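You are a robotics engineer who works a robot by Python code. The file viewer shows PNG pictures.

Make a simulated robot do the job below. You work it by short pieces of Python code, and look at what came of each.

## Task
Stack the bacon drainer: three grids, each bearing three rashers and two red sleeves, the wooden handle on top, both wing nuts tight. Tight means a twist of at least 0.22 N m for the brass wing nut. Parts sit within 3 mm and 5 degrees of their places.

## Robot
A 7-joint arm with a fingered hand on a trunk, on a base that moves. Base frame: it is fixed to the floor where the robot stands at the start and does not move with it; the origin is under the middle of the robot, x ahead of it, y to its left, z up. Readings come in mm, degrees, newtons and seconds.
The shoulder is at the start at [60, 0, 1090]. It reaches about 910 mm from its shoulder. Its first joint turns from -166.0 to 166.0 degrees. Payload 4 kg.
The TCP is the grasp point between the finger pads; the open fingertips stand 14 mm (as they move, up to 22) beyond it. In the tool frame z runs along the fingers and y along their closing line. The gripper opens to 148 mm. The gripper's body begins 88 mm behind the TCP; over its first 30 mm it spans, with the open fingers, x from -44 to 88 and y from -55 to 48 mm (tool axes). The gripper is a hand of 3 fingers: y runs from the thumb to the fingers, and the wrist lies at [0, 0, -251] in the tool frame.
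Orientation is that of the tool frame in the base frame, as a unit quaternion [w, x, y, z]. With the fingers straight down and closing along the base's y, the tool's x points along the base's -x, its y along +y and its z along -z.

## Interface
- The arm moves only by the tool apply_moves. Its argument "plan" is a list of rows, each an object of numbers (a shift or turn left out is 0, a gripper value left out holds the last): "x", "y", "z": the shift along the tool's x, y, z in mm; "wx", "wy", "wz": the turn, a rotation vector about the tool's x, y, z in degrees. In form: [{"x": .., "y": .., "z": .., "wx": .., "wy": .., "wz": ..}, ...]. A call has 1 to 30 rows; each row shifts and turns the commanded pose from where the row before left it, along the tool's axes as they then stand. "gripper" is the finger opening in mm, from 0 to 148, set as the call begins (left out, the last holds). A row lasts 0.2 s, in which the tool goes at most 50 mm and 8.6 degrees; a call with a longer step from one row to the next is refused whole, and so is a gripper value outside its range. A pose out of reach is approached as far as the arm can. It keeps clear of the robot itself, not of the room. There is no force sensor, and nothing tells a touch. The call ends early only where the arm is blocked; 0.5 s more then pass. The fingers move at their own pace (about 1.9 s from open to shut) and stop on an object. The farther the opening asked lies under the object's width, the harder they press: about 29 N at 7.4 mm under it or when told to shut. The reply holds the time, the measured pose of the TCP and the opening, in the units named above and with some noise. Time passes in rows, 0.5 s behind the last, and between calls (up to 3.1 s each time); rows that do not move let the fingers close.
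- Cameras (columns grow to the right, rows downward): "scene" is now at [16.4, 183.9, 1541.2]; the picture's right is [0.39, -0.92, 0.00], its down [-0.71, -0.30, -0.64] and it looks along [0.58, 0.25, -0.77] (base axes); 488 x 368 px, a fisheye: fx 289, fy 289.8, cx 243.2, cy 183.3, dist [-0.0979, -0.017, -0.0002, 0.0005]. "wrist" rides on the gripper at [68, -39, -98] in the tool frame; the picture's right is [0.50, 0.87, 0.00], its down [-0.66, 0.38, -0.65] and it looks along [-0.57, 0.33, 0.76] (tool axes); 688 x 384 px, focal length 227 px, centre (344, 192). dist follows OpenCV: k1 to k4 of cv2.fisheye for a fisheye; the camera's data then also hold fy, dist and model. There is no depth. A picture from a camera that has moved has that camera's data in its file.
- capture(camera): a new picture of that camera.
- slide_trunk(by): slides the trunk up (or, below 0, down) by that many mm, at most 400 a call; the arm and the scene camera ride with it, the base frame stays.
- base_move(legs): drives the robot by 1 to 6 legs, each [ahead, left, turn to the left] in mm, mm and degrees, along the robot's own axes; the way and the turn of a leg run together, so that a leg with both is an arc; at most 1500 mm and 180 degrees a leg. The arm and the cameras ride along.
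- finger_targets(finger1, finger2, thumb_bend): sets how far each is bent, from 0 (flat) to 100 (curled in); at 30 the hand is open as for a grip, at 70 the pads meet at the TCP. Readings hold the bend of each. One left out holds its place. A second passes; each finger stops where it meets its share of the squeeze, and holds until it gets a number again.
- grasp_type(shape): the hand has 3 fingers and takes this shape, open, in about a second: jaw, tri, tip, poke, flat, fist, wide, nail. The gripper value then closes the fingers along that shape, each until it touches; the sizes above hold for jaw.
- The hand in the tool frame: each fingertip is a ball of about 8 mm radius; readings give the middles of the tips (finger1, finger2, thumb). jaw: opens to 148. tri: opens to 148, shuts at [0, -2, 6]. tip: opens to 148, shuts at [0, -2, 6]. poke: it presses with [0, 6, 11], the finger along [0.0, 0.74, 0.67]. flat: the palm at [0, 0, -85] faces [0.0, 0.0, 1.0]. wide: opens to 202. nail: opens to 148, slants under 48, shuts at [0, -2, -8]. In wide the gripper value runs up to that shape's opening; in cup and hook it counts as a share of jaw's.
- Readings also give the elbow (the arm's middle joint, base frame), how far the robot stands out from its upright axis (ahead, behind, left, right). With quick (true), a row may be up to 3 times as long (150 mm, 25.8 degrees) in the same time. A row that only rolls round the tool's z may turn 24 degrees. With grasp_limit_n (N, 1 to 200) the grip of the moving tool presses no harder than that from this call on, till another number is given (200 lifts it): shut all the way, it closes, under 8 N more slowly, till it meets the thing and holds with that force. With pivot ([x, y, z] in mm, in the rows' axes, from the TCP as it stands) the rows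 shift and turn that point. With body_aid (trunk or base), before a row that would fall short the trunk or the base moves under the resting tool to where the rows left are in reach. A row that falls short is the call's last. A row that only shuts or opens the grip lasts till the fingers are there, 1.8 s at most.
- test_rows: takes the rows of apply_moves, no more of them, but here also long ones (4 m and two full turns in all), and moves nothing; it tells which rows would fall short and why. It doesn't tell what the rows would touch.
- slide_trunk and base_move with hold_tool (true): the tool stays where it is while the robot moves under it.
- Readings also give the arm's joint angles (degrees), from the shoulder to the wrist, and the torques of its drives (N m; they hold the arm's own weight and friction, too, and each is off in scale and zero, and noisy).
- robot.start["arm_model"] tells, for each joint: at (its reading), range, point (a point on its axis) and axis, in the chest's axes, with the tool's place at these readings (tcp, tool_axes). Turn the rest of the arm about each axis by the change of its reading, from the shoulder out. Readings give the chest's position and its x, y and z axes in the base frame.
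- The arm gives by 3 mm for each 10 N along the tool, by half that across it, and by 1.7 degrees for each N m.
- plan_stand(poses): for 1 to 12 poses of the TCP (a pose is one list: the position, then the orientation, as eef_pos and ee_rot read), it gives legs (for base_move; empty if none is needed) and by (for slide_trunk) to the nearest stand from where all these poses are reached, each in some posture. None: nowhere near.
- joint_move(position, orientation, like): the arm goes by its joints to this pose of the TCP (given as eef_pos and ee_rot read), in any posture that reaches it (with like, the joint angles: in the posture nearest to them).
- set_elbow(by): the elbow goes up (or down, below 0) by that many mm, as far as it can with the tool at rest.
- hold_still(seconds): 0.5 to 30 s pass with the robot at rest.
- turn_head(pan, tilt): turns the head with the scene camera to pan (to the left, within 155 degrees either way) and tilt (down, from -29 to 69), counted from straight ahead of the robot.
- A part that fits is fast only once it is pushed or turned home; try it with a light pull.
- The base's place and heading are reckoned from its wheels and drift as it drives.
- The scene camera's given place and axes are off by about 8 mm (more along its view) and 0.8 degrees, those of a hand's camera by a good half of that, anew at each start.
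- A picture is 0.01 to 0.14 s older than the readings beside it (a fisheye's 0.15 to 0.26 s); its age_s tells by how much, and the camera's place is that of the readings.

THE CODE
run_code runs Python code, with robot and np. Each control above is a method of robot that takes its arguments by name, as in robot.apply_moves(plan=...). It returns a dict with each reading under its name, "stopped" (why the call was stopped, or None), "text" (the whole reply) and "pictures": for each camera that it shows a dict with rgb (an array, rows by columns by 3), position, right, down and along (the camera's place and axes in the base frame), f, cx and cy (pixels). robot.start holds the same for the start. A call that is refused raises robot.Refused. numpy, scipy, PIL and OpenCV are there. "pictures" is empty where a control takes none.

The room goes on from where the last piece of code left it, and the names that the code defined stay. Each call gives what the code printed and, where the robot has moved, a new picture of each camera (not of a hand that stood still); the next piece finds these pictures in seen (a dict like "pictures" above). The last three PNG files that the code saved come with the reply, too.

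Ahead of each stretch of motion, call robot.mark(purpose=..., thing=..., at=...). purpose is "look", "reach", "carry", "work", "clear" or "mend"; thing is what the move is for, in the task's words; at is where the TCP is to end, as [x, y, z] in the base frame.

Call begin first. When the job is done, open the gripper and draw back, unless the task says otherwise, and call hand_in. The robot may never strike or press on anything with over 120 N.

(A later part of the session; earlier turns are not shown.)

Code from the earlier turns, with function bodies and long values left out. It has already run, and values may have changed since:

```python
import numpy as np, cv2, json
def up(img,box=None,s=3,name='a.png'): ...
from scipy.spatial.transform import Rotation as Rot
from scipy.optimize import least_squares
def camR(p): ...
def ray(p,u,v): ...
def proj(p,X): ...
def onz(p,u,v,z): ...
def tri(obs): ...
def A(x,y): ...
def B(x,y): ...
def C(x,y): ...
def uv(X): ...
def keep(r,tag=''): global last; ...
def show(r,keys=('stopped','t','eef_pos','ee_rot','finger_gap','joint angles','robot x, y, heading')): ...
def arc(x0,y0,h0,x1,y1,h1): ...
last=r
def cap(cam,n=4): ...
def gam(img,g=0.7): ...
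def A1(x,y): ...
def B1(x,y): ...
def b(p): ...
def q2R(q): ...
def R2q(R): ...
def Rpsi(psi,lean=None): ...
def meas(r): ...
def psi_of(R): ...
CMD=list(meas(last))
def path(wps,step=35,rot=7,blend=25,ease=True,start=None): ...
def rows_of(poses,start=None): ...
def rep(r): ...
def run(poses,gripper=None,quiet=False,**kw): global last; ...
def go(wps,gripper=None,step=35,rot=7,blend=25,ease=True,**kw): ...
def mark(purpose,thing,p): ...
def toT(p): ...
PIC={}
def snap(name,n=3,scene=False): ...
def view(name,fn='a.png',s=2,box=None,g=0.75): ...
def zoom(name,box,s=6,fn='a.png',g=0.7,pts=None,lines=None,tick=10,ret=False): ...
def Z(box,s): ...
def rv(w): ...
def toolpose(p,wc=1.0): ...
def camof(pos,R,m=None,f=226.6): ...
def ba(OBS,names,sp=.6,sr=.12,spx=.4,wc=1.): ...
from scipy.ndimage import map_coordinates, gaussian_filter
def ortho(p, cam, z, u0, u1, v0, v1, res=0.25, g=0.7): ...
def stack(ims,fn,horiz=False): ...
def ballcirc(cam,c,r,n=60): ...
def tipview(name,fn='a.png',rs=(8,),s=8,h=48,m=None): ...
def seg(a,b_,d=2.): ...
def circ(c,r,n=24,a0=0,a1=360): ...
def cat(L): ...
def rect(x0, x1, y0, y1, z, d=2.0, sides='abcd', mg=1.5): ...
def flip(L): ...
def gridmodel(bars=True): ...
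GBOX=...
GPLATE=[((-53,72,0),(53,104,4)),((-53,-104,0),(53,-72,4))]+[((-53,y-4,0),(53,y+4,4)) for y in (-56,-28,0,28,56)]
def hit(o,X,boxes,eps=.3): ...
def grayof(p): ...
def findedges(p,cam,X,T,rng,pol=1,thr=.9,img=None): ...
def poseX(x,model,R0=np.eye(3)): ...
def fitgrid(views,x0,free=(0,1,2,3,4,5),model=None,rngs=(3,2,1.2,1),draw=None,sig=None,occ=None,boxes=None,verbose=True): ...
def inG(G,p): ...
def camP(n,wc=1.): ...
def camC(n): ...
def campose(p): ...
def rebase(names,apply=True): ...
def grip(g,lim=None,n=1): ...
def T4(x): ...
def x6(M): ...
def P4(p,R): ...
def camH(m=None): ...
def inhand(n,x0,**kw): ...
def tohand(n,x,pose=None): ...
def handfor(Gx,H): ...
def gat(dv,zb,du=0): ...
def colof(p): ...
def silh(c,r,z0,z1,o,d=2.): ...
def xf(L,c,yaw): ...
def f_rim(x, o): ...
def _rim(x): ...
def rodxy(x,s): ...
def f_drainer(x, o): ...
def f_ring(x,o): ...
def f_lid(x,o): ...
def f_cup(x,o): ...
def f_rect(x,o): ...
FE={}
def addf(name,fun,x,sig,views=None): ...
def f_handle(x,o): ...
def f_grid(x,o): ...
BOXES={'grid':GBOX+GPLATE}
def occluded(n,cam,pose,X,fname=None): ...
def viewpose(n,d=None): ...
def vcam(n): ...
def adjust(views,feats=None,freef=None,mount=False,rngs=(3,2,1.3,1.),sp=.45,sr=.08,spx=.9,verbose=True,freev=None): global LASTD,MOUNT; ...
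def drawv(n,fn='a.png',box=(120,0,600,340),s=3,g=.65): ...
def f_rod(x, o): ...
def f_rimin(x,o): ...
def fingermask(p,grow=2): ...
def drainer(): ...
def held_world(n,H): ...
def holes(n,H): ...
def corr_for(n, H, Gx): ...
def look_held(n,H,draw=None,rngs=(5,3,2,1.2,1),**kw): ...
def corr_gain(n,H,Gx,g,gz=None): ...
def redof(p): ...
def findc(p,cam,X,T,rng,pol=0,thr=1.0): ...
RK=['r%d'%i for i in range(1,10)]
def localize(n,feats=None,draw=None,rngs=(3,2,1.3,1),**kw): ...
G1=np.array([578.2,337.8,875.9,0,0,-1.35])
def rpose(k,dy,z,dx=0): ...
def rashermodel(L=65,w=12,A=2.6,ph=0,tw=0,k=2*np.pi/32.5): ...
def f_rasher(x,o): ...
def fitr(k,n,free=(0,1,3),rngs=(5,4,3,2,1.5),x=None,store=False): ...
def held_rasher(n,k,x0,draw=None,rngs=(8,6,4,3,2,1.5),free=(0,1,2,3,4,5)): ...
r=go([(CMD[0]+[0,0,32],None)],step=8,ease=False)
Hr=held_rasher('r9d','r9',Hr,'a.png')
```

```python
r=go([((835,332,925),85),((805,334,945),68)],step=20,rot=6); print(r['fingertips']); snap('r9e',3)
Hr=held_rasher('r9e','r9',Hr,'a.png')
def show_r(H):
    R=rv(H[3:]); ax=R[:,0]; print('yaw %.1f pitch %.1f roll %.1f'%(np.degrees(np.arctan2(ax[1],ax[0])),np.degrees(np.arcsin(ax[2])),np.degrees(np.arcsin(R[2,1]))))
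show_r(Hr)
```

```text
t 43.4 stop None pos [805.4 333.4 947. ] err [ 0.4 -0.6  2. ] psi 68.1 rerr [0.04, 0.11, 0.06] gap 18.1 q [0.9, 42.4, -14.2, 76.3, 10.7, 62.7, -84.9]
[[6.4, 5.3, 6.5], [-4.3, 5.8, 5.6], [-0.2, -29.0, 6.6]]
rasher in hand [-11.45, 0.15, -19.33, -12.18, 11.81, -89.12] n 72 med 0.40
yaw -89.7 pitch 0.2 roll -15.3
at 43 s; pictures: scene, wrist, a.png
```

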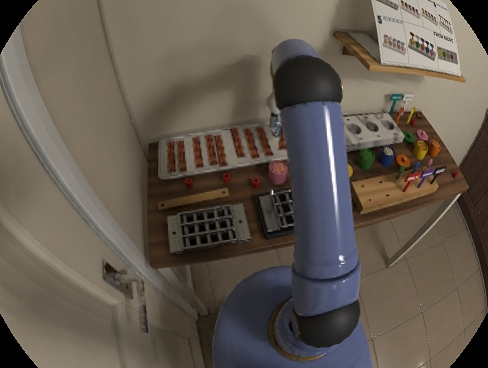

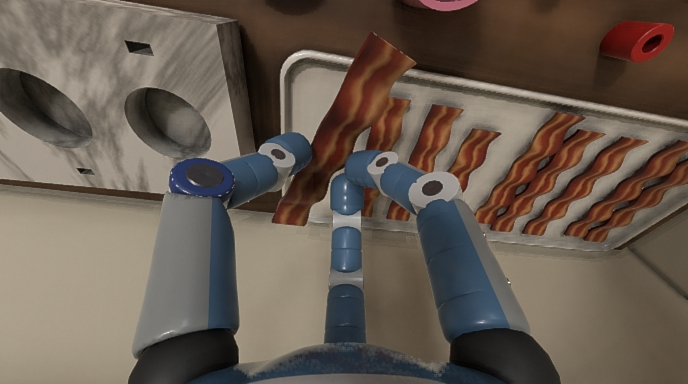

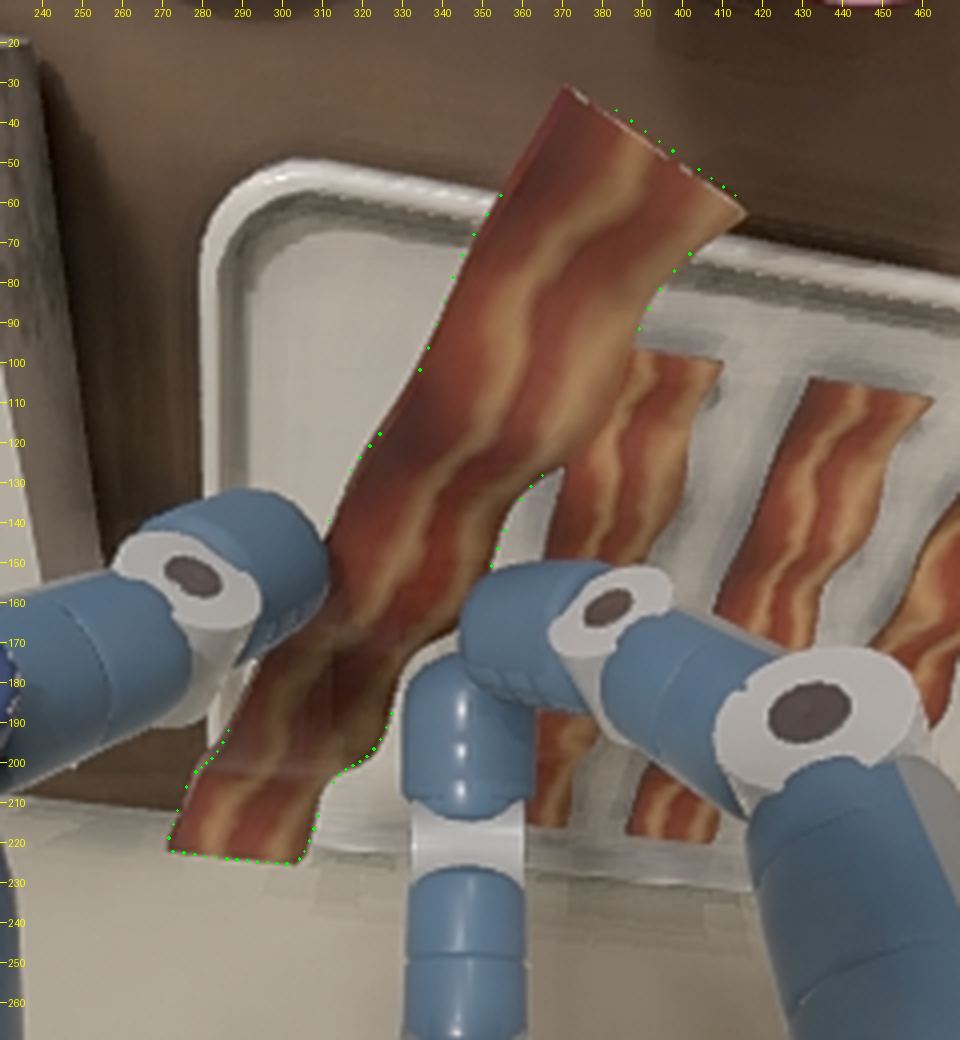

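```python
def lanepose(Gk,lane,H,z):
    ax=rv(H[3:])[:,0]; yaw=np.degrees(np.arctan2(ax[1],ax[0]))+90; ps=Gk[5]-yaw
    c=inG(Gk,(lane,0,0))-rv([0,0,ps])@[H[0],H[1],0]; c[2]=z; return c,ps
Hr=(Hr+np.array([-11.19,-0.63,-19.88,-11.06,11.2,-88.39]))/2
p,ps_=lanepose(G1,34,Hr,922)
r=go([((700,337,958),22),(p+[12,0,22],ps_),(p,ps_)],step=28,rot=8); print(r['fingertips']); snap('r9f',3)
Hr=held_rasher('r9f','r9',Hr,rngs=(3,2,1.5))
BOXES['rasher']=[((-66,-13,-4),(66,13,4))]
PIC['r9f']['held']=[('rasher',Hr)]
addf('G1',f_grid,[*G1[:3],G1[5]],[1,1,1,.5])
LM=['blue','yel','wood','marble','mh0','mh1','mh2','mh3','rodL','rodR','s1','s2','s3','handle','rim']
PIC['r9f']['static']=[('G1',T4(G1),GBOX+GPLATE)]
adjust(['r9f'],feats=LM+['G1'],freef=['G1'],rngs=(3,2,1.3,1)); drawv('r9f','a.png')
def ingrid(n,H,key):
    g=FE[key]['x']; M=np.linalg.inv(T4(np.r_[g[:3],0,0,g[3]]))@held_world(n,H); print('in grid',np.round(M[:3,3],1).tolist(),'yaw %.1f'%(np.degrees(np.arctan2(M[1,0],M[0,0]))+90)); return M
ingrid('r9f',Hr,'G1')
```

```text
t 46.1 stop None pos [625.7 337.9 922.9] err [2.2 1.1 0.9] psi -1.8 rerr [0.12, -0.19, 0.3] gap 7.5 q [-14.4, 21.0, -32.6, 121.9, 17.4, 41.3, -28.2]
[[7.3, 1.9, 7.4], [-6.5, 3.7, 6.7], [-0.1, -17.3, 6.2]]
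rasher in hand [-10.63, -0.39, -19.63, -11.32, 11.56, -90.07] n 8 med 0.12
r9f [-0.26, 0.02, -0.42, -0.03, 0.02, 0.04] sd [0.14, 0.16, 0.13] vs cmd [ 1.4  0.5 -0.3] [0.04, -0.15, 0.26] n 472
G1 [578.29, 337.76, 875.92, -1.51] med 0.26
in grid [36.0, 0.5, 26.1] yaw -0.9
at 46 s; pictures: scene, wrist, a.png
```

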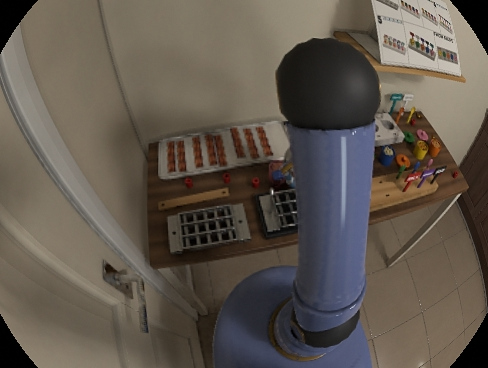

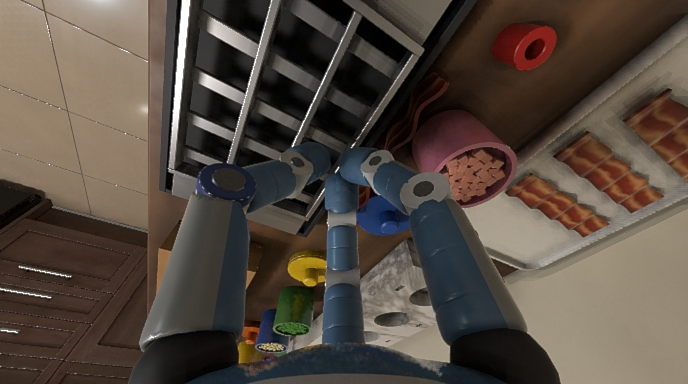

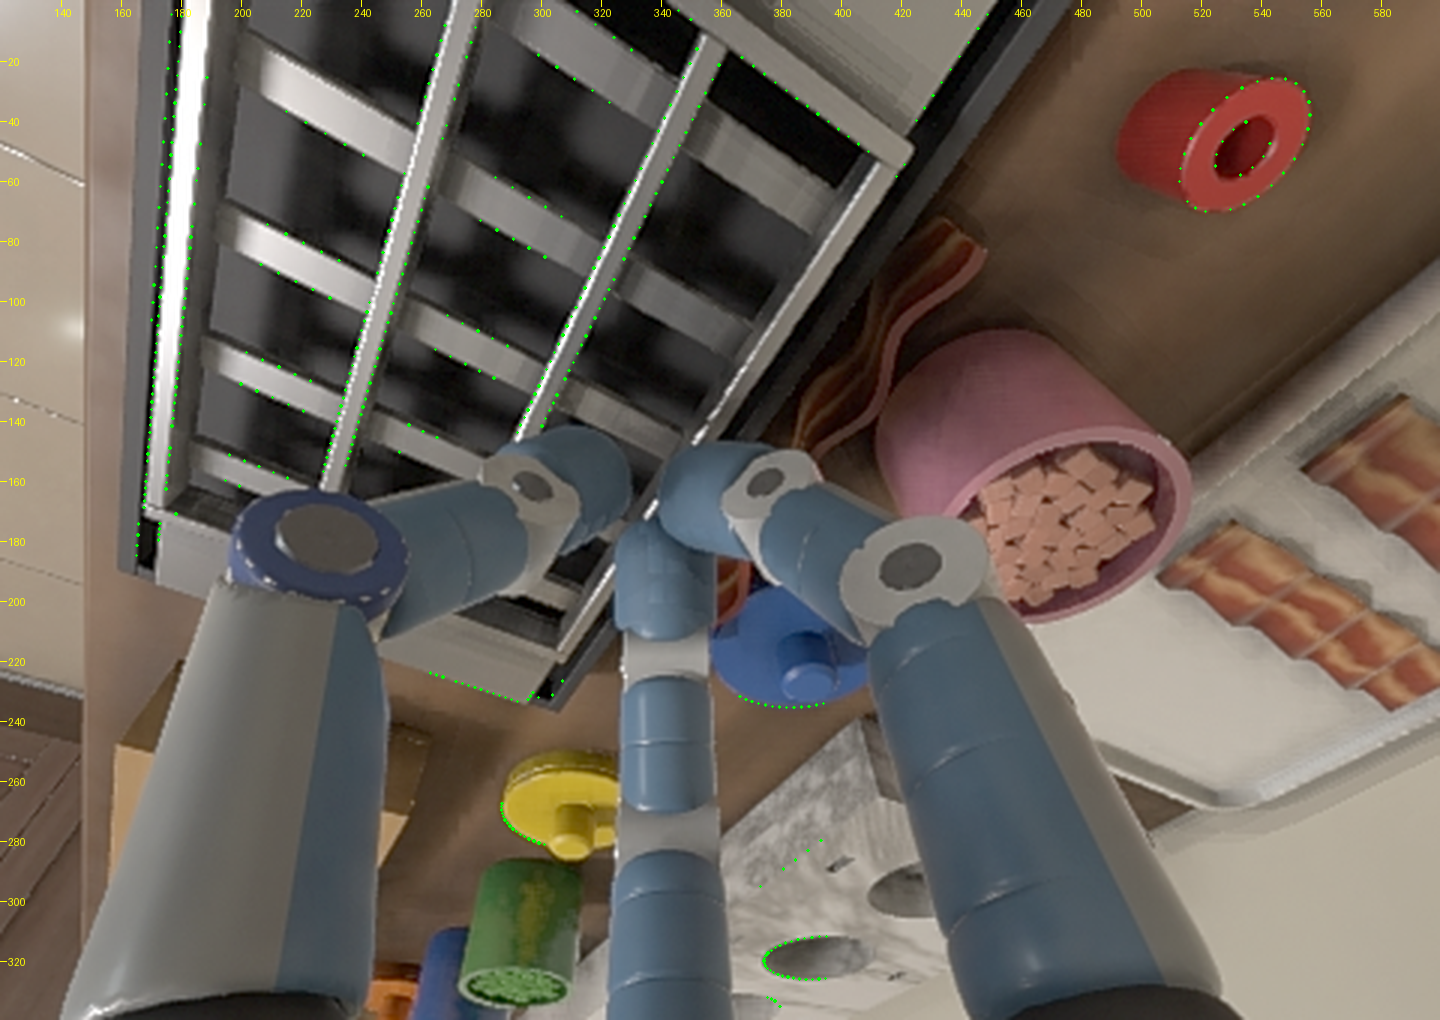

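```python
PIC['r9f']['held']=[]
cam=vcam('r9f')
for uvp in [(446,84),(417,108),(414,130),(393,152),(368,195),(366,204)]: print(uvp,onz(cam,*uvp,879.7))
for uvp in [(434,72),(418,80),(386,132)]: print('low',uvp,onz(cam,*uvp,855.7))
zoom('r9f',(330,50,480,240),6,'a.png',g=.55)
# tray floor height by plane sweep
for n in ('r9d','r9e'):
    PIC[n]['held']=[('rasher',Hr)]; localize(n,feats=LM+RK[:8])
def samp(n,X):
    q=proj(vcam(n),X); g=grayof(PIC[n]); qi=np.clip(np.round(q).astype(int),0,[687,383]); return map_coordinates(g,[q[:,1],q[:,0]],order=1),~PIC[n]['mask'][qi[:,1],qi[:,0]]
stack([ortho(PIC[n],vcam(n),z,755,860,275,400,.25,g=.9) for n in ('r9a','r9b','r9e') for z in (859.5,)],'b.png',True)
s,_=cap('scene',4); up(gam(s['rgb']),(240,140,340,240),8,'c.png')
```

```text
(446, 84) [658.5 401.1 879.7]
(417, 108) [652.8 382.4 879.7]
(414, 130) [660.6 370.2 879.7]
(393, 152) [658.3 350.3 879.7]
(368, 195) [664.3 307.8 879.7]
(366, 204) [668.2 298.3 879.7]
low (434, 72) [658.4 401.9 855.7]
low (418, 80) [652.4 393.2 855.7]
low (386, 132) [655.1 352.4 855.7]
r9d [-0.24, -0.18, 0.05, -0.01, -0.01, -0.04] sd [0.11, 0.07, 0.11] vs cmd [-0.  -0.9  1.2] [-0.03, -0.12, 0.16] n 374
r9e [-0.1, 0.46, -0.53, 0.01, -0.01, 0.06] sd [0.12, 0.1, 0.09] vs cmd [ 0.1 -0.3  0.9] [0.02, 0.06, 0.12] n 468
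at 46 s; pictures: a.png, b.png, c.png
```

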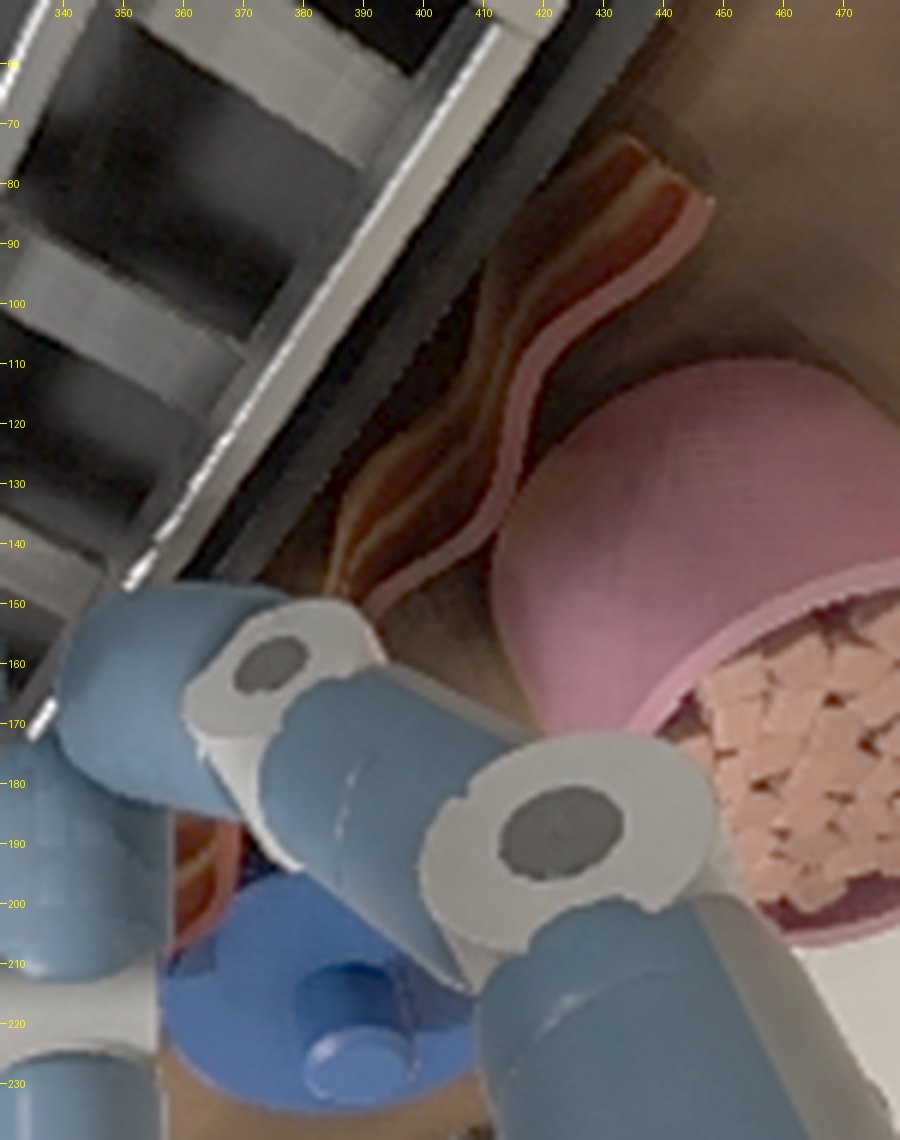

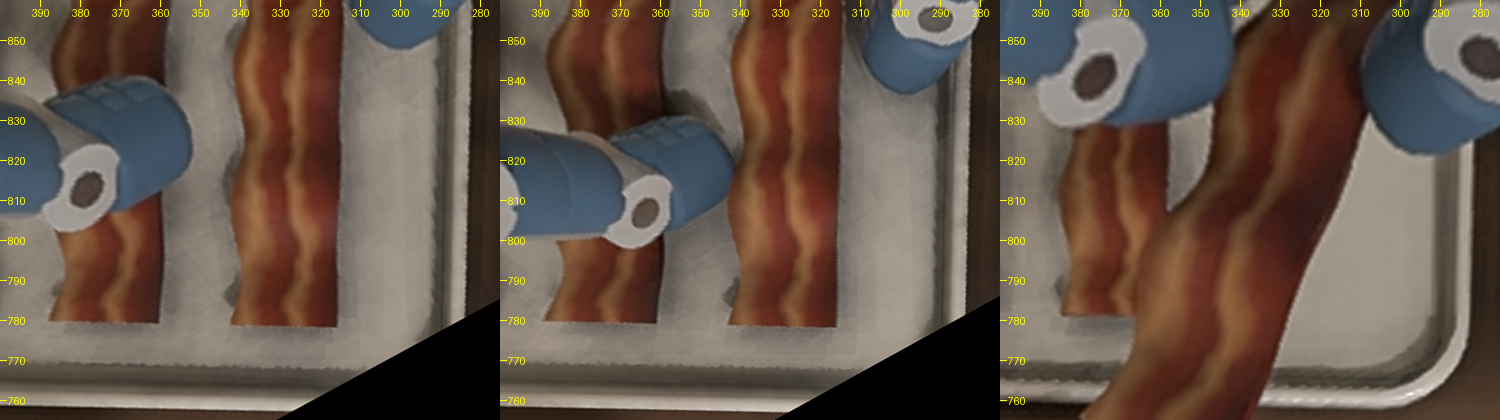

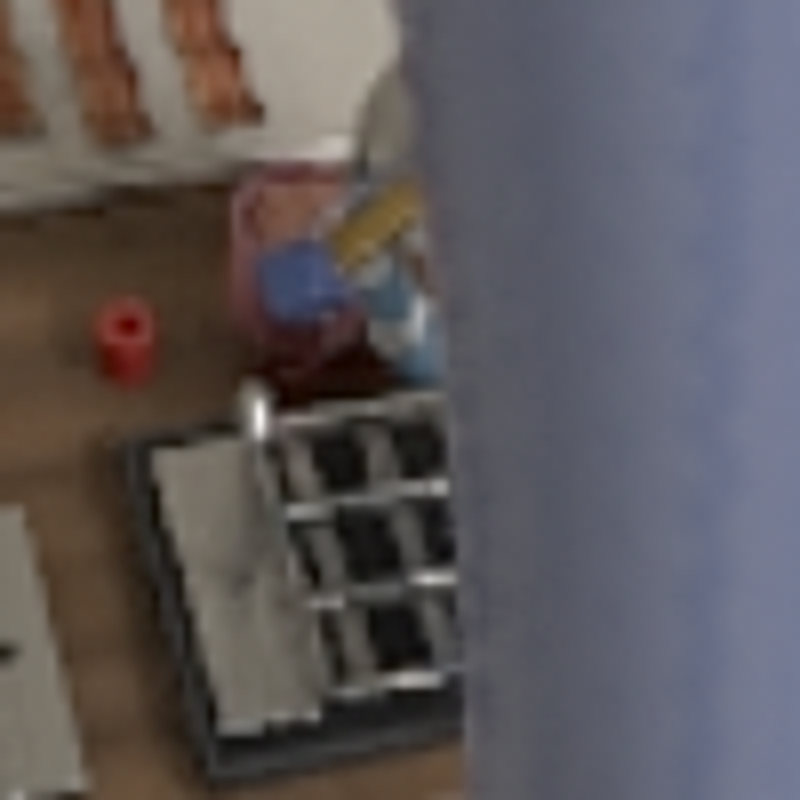

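```python
mark('mend','rasher',(661.5,306,885))
r=go([((645,320,922),40),((661.5,306,908),65.3)],gripper=25,step=15,rot=8.3); print(r['fingertips']); snap('m1',3)
PIC['m1']['static']=[]
localize('m1',feats=LM+['G1']+RK[:8],draw='a.png')
stack([ortho(PIC[n],vcam(n),879.7,620,730,255,420,.15,g=.6) for n in ('m1',)],'b.png')
for nm,n,uvp in [('r31','r9a',(272,152)),('r17','r9f',(296.5,161.5))]:
    o,d=ray(camof(np.zeros(3),np.eye(3)),*uvp); print(nm,o+d*(9-o[0])/d[0])
```

```text
t 48.6 stop None pos [662.2 306.8 908.4] err [0.7 0.8 0.4] psi 65.5 rerr [0.16, -0.2, 0.24] gap 24.8 q [4.3, 26.0, -14.9, 113.2, 10.0, 41.9, -91.0]
[[18.0, 10.6, 6.1], [-18.1, 9.5, 5.9], [0.1, -19.9, 6.0]]
m1 [-0.6, 0.54, -0.05, 0.08, -0.01, 0.02] sd [0.05, 0.07, 0.06] vs cmd [-0.   1.1  0.6] [0.19, -0.18, 0.17] n 1105
r31 [  9.  -40.1 -11.5]
r17 [  9.  -29.  -10.4]
at 49 s; pictures: scene, wrist, a.png, b.png
```

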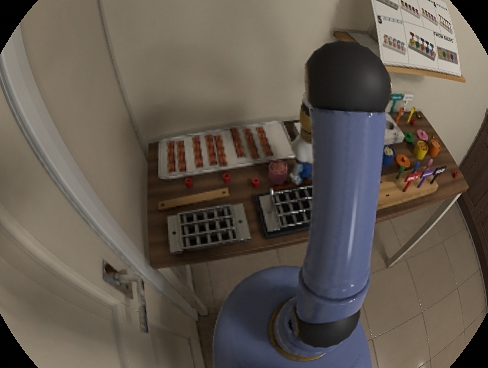

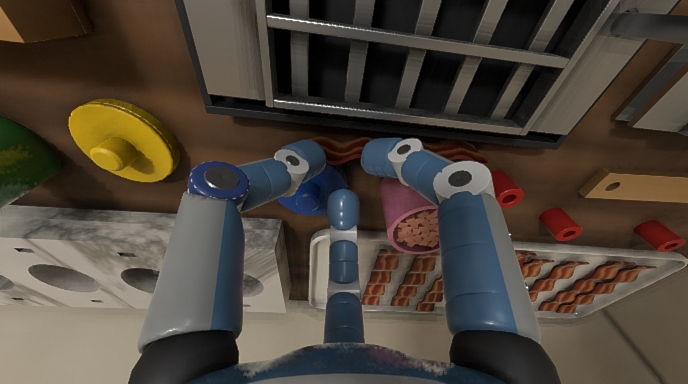

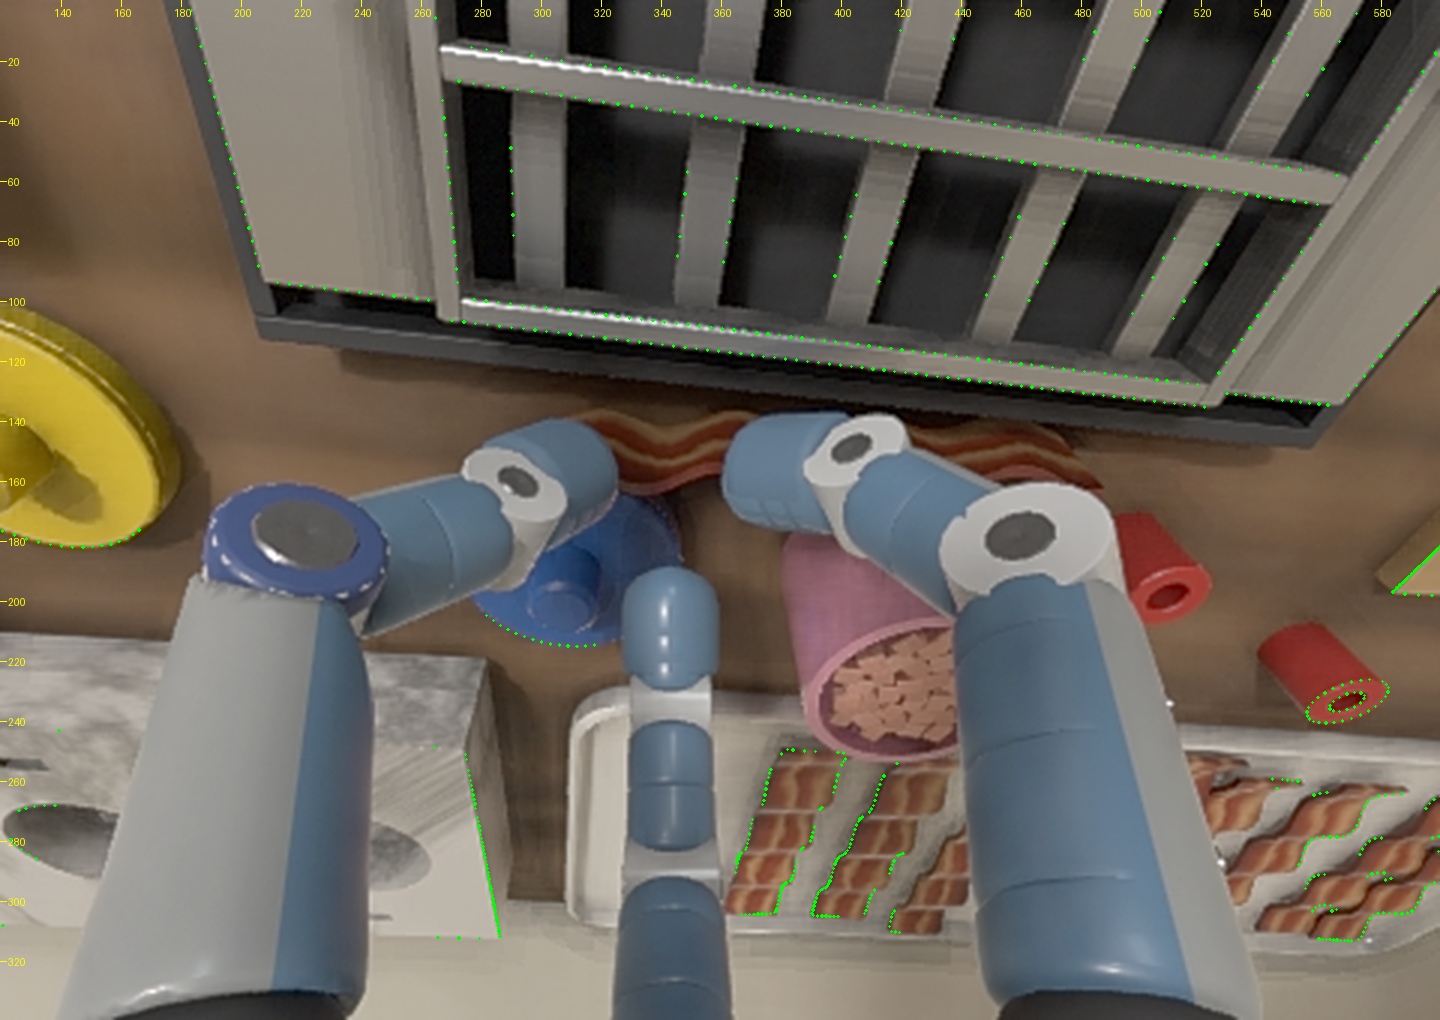

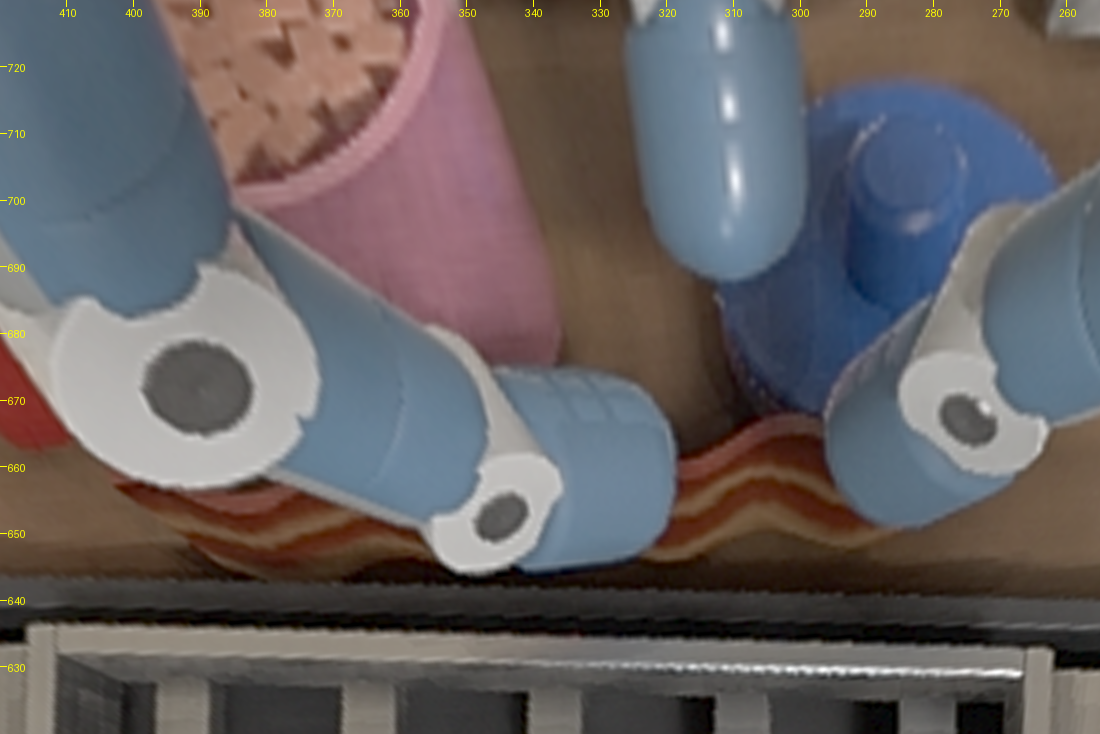

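```python
r=go([((660.9,302.3,885),64.9)],step=9); print(r['fingertips'],r['joint torques']); snap('m2',3); localize('m2',feats=LM+['G1']+RK[:8])
def ft(**k):
    global last
    r=robot.finger_targets(**k); last=r; rep(r); print('tips',r['fingertips'],r['bend']); return r
r=ft(finger2=72); print(r['joint torques']); snap('m3',3)
stack([zoom(n,(250,110,500,240),5,ret=True,g=.6) for n in ('m2','m3')],'a.png')
```

```text
t 49.9 stop None pos [661.6 302.3 887.3] err [0.7 0.  2.3] psi 64.7 rerr [0.16, -0.2, -0.16] gap 24.8 q [5.7, 28.7, -14.1, 113.8, 11.2, 38.6, -92.0]
[[14.4, 10.3, 5.8], [-18.1, 9.5, 5.9], [0.1, -19.9, 6.0]] [0.21, -12.33, -1.26, -3.52, -0.2, 0.36, 0.03]
m2 [-1.0, 0.44, -0.67, 0.08, 0.03, 0.02] sd [0.05, 0.06, 0.06] vs cmd [-0.3 -0.1  1.1] [0.19, -0.13, -0.08] n 947
t 51.2 stop None pos [661.7 302.3 887.4] err [ 0.8 -0.   2.4] psi 64.7 rerr [0.16, -0.2, -0.16] gap 19.7 q [5.7, 28.7, -14.1, 113.8, 11.2, 38.6, -91.9]
tips [[14.4, 10.3, 5.8], [-11.9, 6.9, 6.0], [0.1, -19.9, 6.0]] [65.0, 67.0, 63.0]
[0.54, -11.86, -1.16, -3.49, -0.21, 0.55, -0.01]
at 51 s; pictures: scene, wrist, a.png
```

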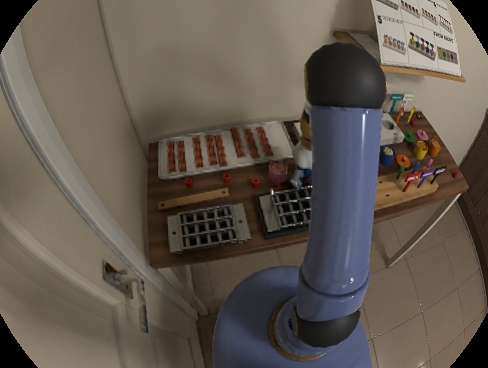

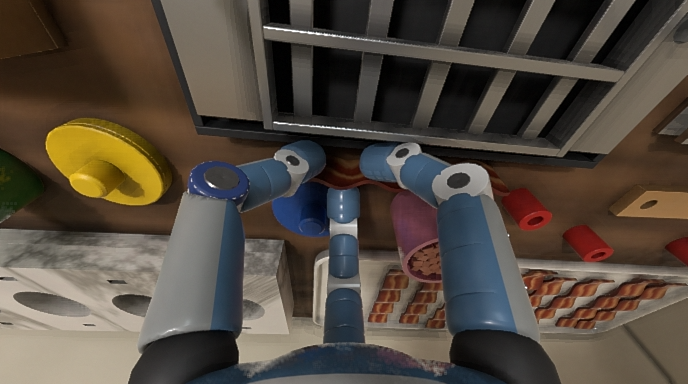

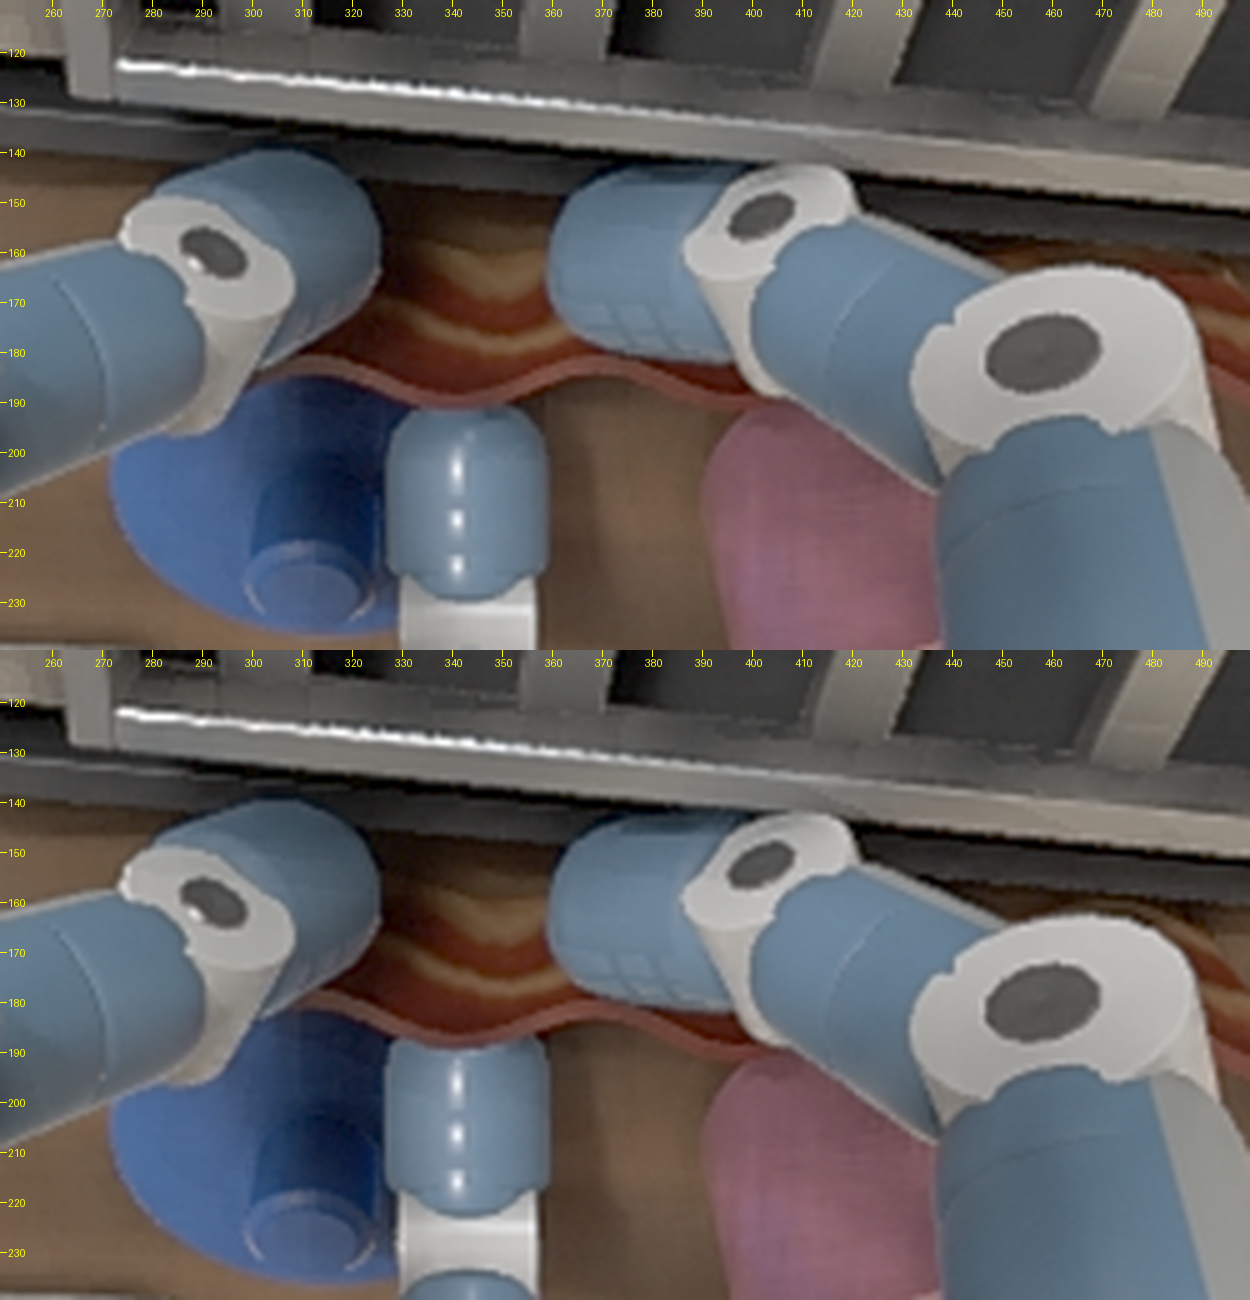

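```python
r=go([(CMD[0]+[1,0,22],None),(CMD[0]+[1,0,45],None)],step=9); print(r['fingertips'],r['bend']); snap('m4',3)
zoom('m4',(200,90,560,260),4,'a.png',g=.6)
```

```text
t 52.9 stop None pos [662.3 303.9 931. ] err [0.4 1.6 1. ] psi 64.7 rerr [0.16, -0.2, -0.16] gap 21.1 q [4.6, 23.9, -15.2, 111.7, 8.8, 45.3, -89.8]
[[19.8, 10.0, 6.5], [-8.6, 6.0, 5.8], [-0.2, -20.8, 5.7]] [62.0, 68.0, 63.0]
at 53 s; pictures: scene, wrist, a.png
```

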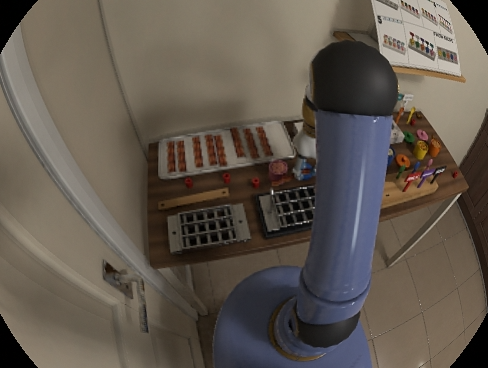

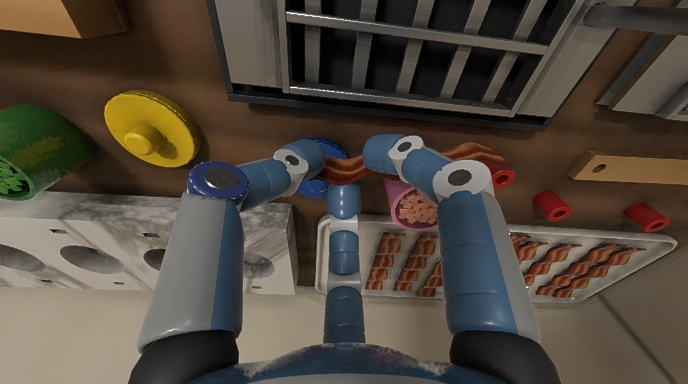

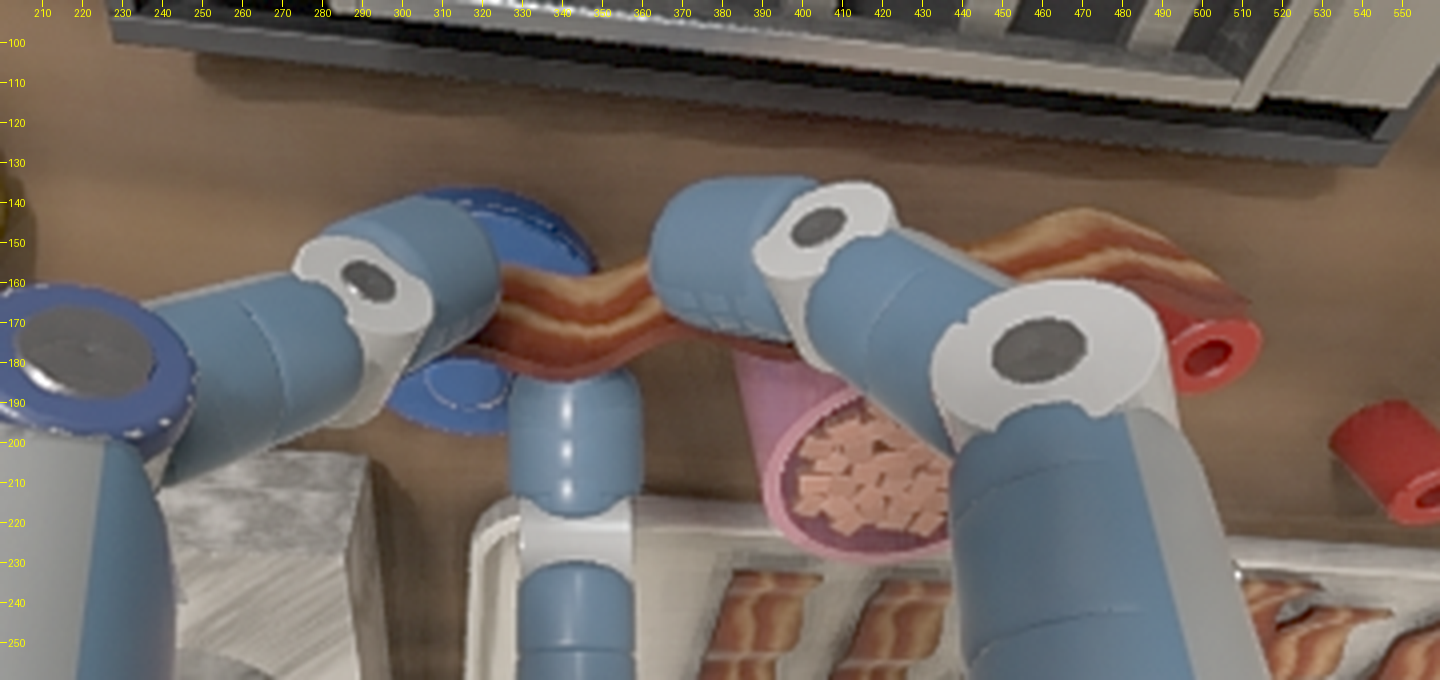

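```python
def hd(a): return np.array([np.cos(np.radians(a)),np.sin(np.radians(a)),0])
def rmat(ax,n): return np.array([ax,np.cross(n,ax),n]).T
best=[]
for yaw in (0,3,6):
    R=rmat(hd(30+yaw),hd(-60+yaw)); c=hd(30+yaw)*33+hd(-60)*(-1)+[0,0,-18]
    x=held_rasher('m4','r9',np.r_[c,np.degrees(Rot.from_matrix(R).as_rotvec())],rngs=(6,4,3,2,1.5))
    R=rv(x[3:]); print(' along',x[:3]@hd(30),'across',x[:3]@hd(-60),'axis',np.round(R[:,0],2).tolist(),'normal',np.round(R[:,2],2).tolist()); best.append(x)
cam=camH(); ims=[]
for x in best[1:]:
    X,_=poseX(x,rashermodel(*FE['r9']['x'][4:10])); ims.append(zoom('m4',(240,120,540,210),5,pts=proj(cam,X),ret=True,g=.6))
stack(ims,'a.png')
```

```text
rasher in hand [29.11, 23.05, -18.07, 87.83, 23.42, 23.65] n 4 med 0.06
 along 36.734911016965924 across -5.40458164672061 axis [0.87, 0.5, 0.0] normal [0.5, -0.87, -0.0]
rasher in hand [27.42, 25.25, -18.09, 87.4, 25.74, 25.85] n 4 med 0.05
 along 36.366933728811894 across -8.154046197545682 axis [0.84, 0.54, 0.0] normal [0.54, -0.84, -0.0]
rasher in hand [27.0, 23.29, -18.09, 86.95, 28.03, 28.27] n 2 med 0.14
 along 35.0284184711468 across -6.671453751715808 axis [0.81, 0.59, 0.0] normal [0.59, -0.81, -0.0]
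at 53 s; pictures: a.png
```

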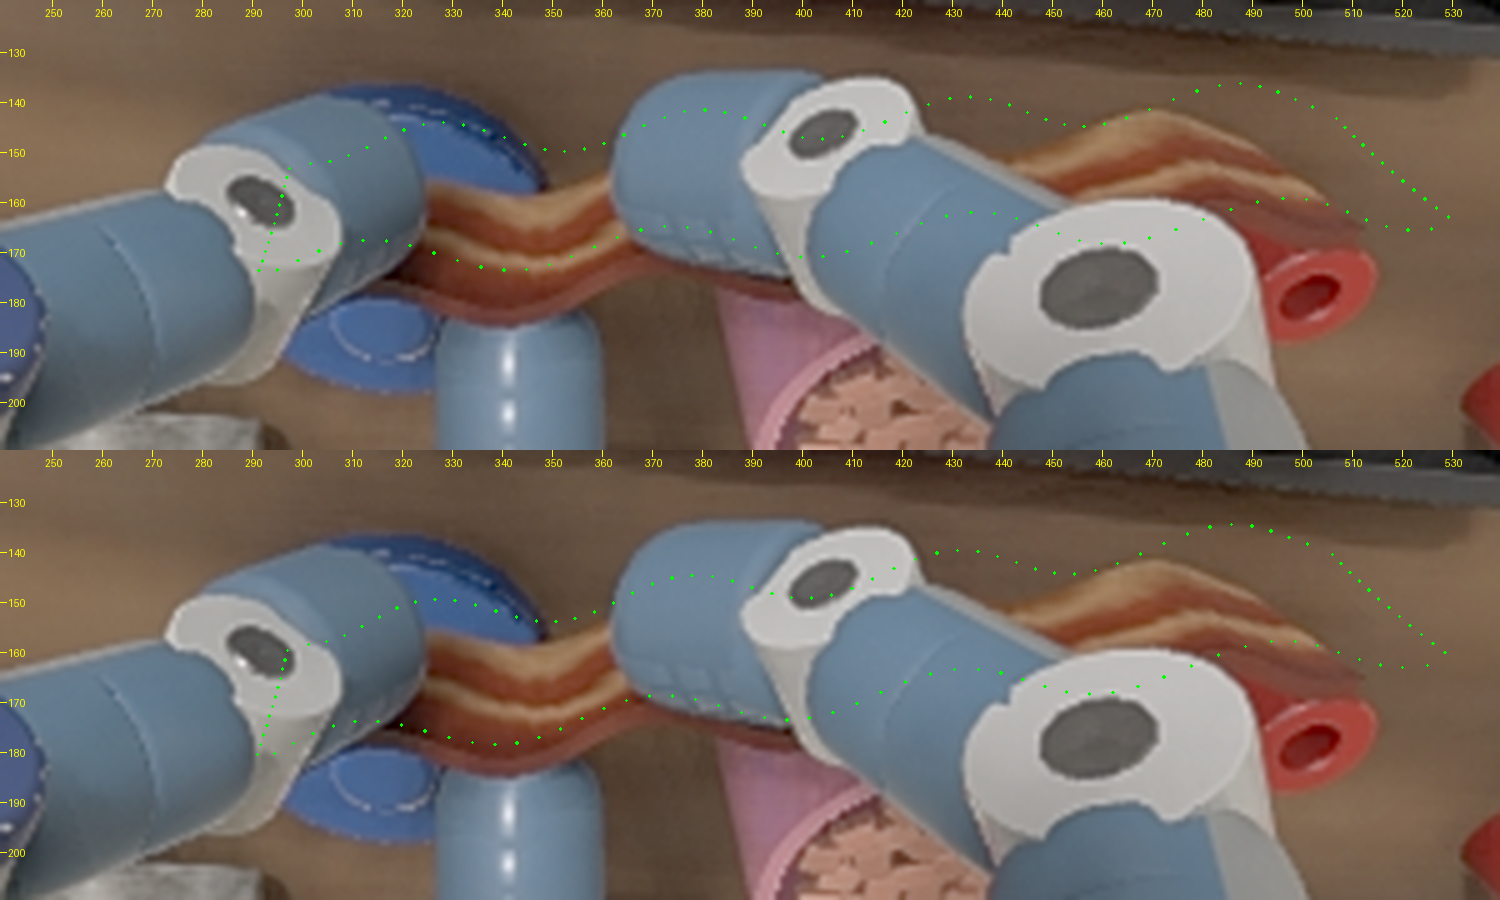

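```python
mark('mend','rasher',(810.5,310.5,889))
w=[((670,303,955),58),((795,310,952),-30),((810.5,310.5,925),-36.2),((810.5,310.5,905),-36.2)]
r=go(w,step=22,rot=7,blend=15); print(r['fingertips'],r['bend']); snap('m5',3)
localize('m5',feats=LM+RK[:8]); view('m5','a.png')
```

```text
t 57.0 stop None pos [811.9 310.3 906. ] err [ 1.4 -0.2  1. ] psi -36.1 rerr [-0.11, -0.03, 0.09] gap 21.4 q [-8.3, 51.0, -34.6, 75.4, 29.9, 62.5, 5.8]
[[19.8, 10.0, 6.5], [-8.6, 6.0, 5.8], [-0.2, -20.8, 5.7]] [62.0, 68.0, 63.0]
m5 [0.27, 0.04, 0.26, -0.02, -0.02, -0.05] sd [0.15, 0.12, 0.18] vs cmd [ 0.8 -0.1  1.1] [-0.07, -0.05, 0.04] n 200
at 57 s; pictures: scene, wrist, a.png
```

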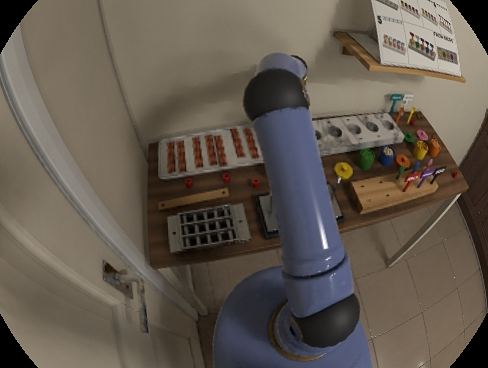

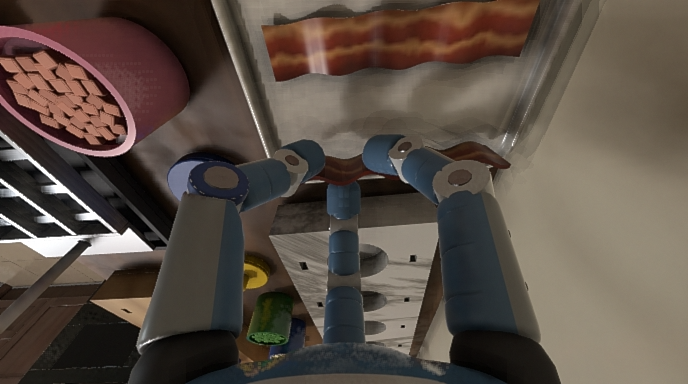

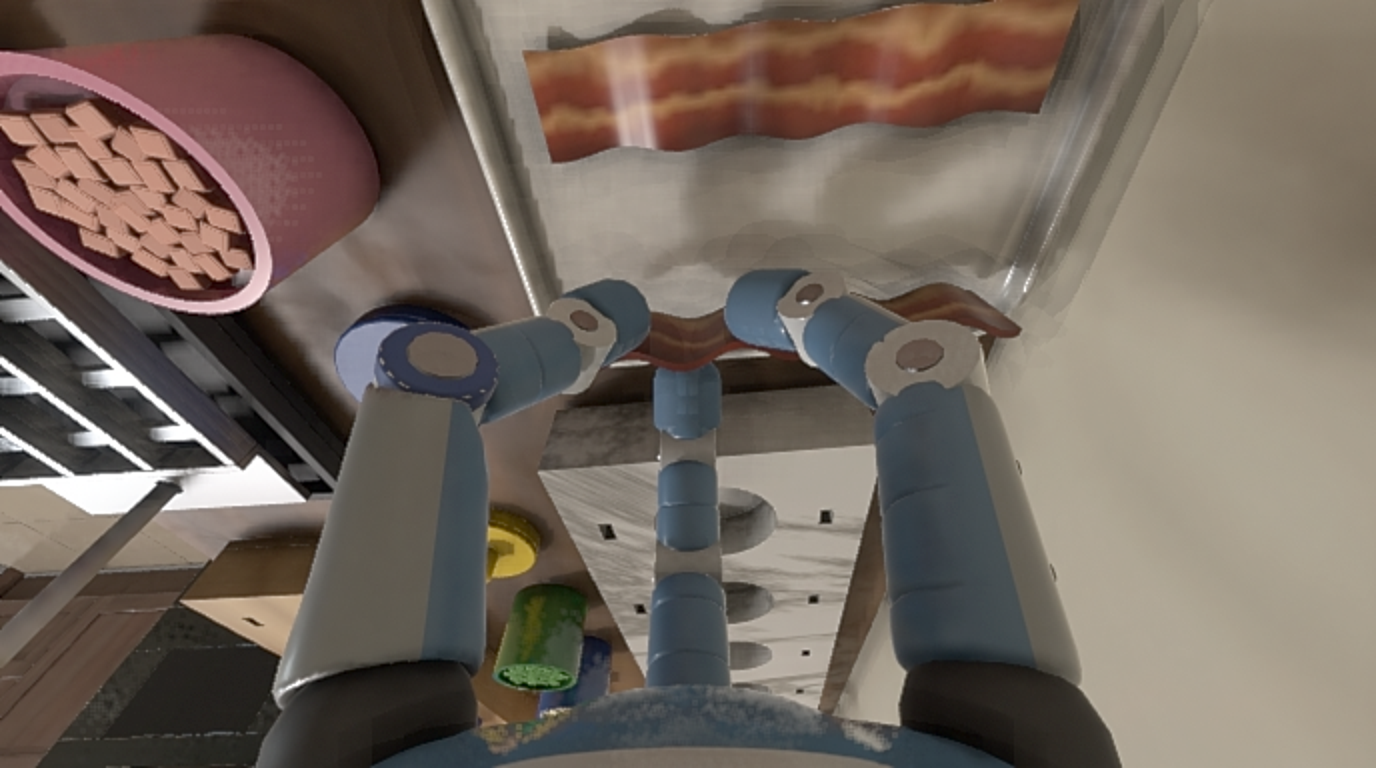

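```python
r=go([((809.8,310.5,888.3),-36.2)],step=8); print(r['fingertips'],r['joint torques']); snap('m6',2)
r=ft(finger1=38,thumb_bend=38); snap('m7',2)
stack([zoom(n,(200,60,560,240),4,ret=True,g=.7) for n in ('m6','m7')],'a.png')
```

```text
t 58.0 stop None pos [810.4 310.9 890.2] err [0.6 0.4 1.9] psi -36.1 rerr [0.0, 0.0, 0.09] gap 21.7 q [-8.1, 52.2, -33.9, 76.3, 30.4, 60.4, 5.4]
[[19.8, 10.0, 6.5], [-8.6, 6.0, 5.8], [-0.2, -20.8, 5.7]] [-0.11, -17.19, -3.13, -4.91, 0.09, -0.01, -0.01]
t 59.2 stop None pos [810.5 311.2 890.2] err [0.7 0.7 1.9] psi -36.1 rerr [0.0, 0.0, 0.09] gap 53.5 q [-8.1, 52.2, -33.9, 76.3, 30.4, 60.4, 5.4]
tips [[32.9, 19.0, 9.9], [-9.4, 5.1, 6.2], [0.5, -41.2, 9.1]] [53.0, 68.0, 56.0]
at 59 s; pictures: scene, wrist, a.png
```

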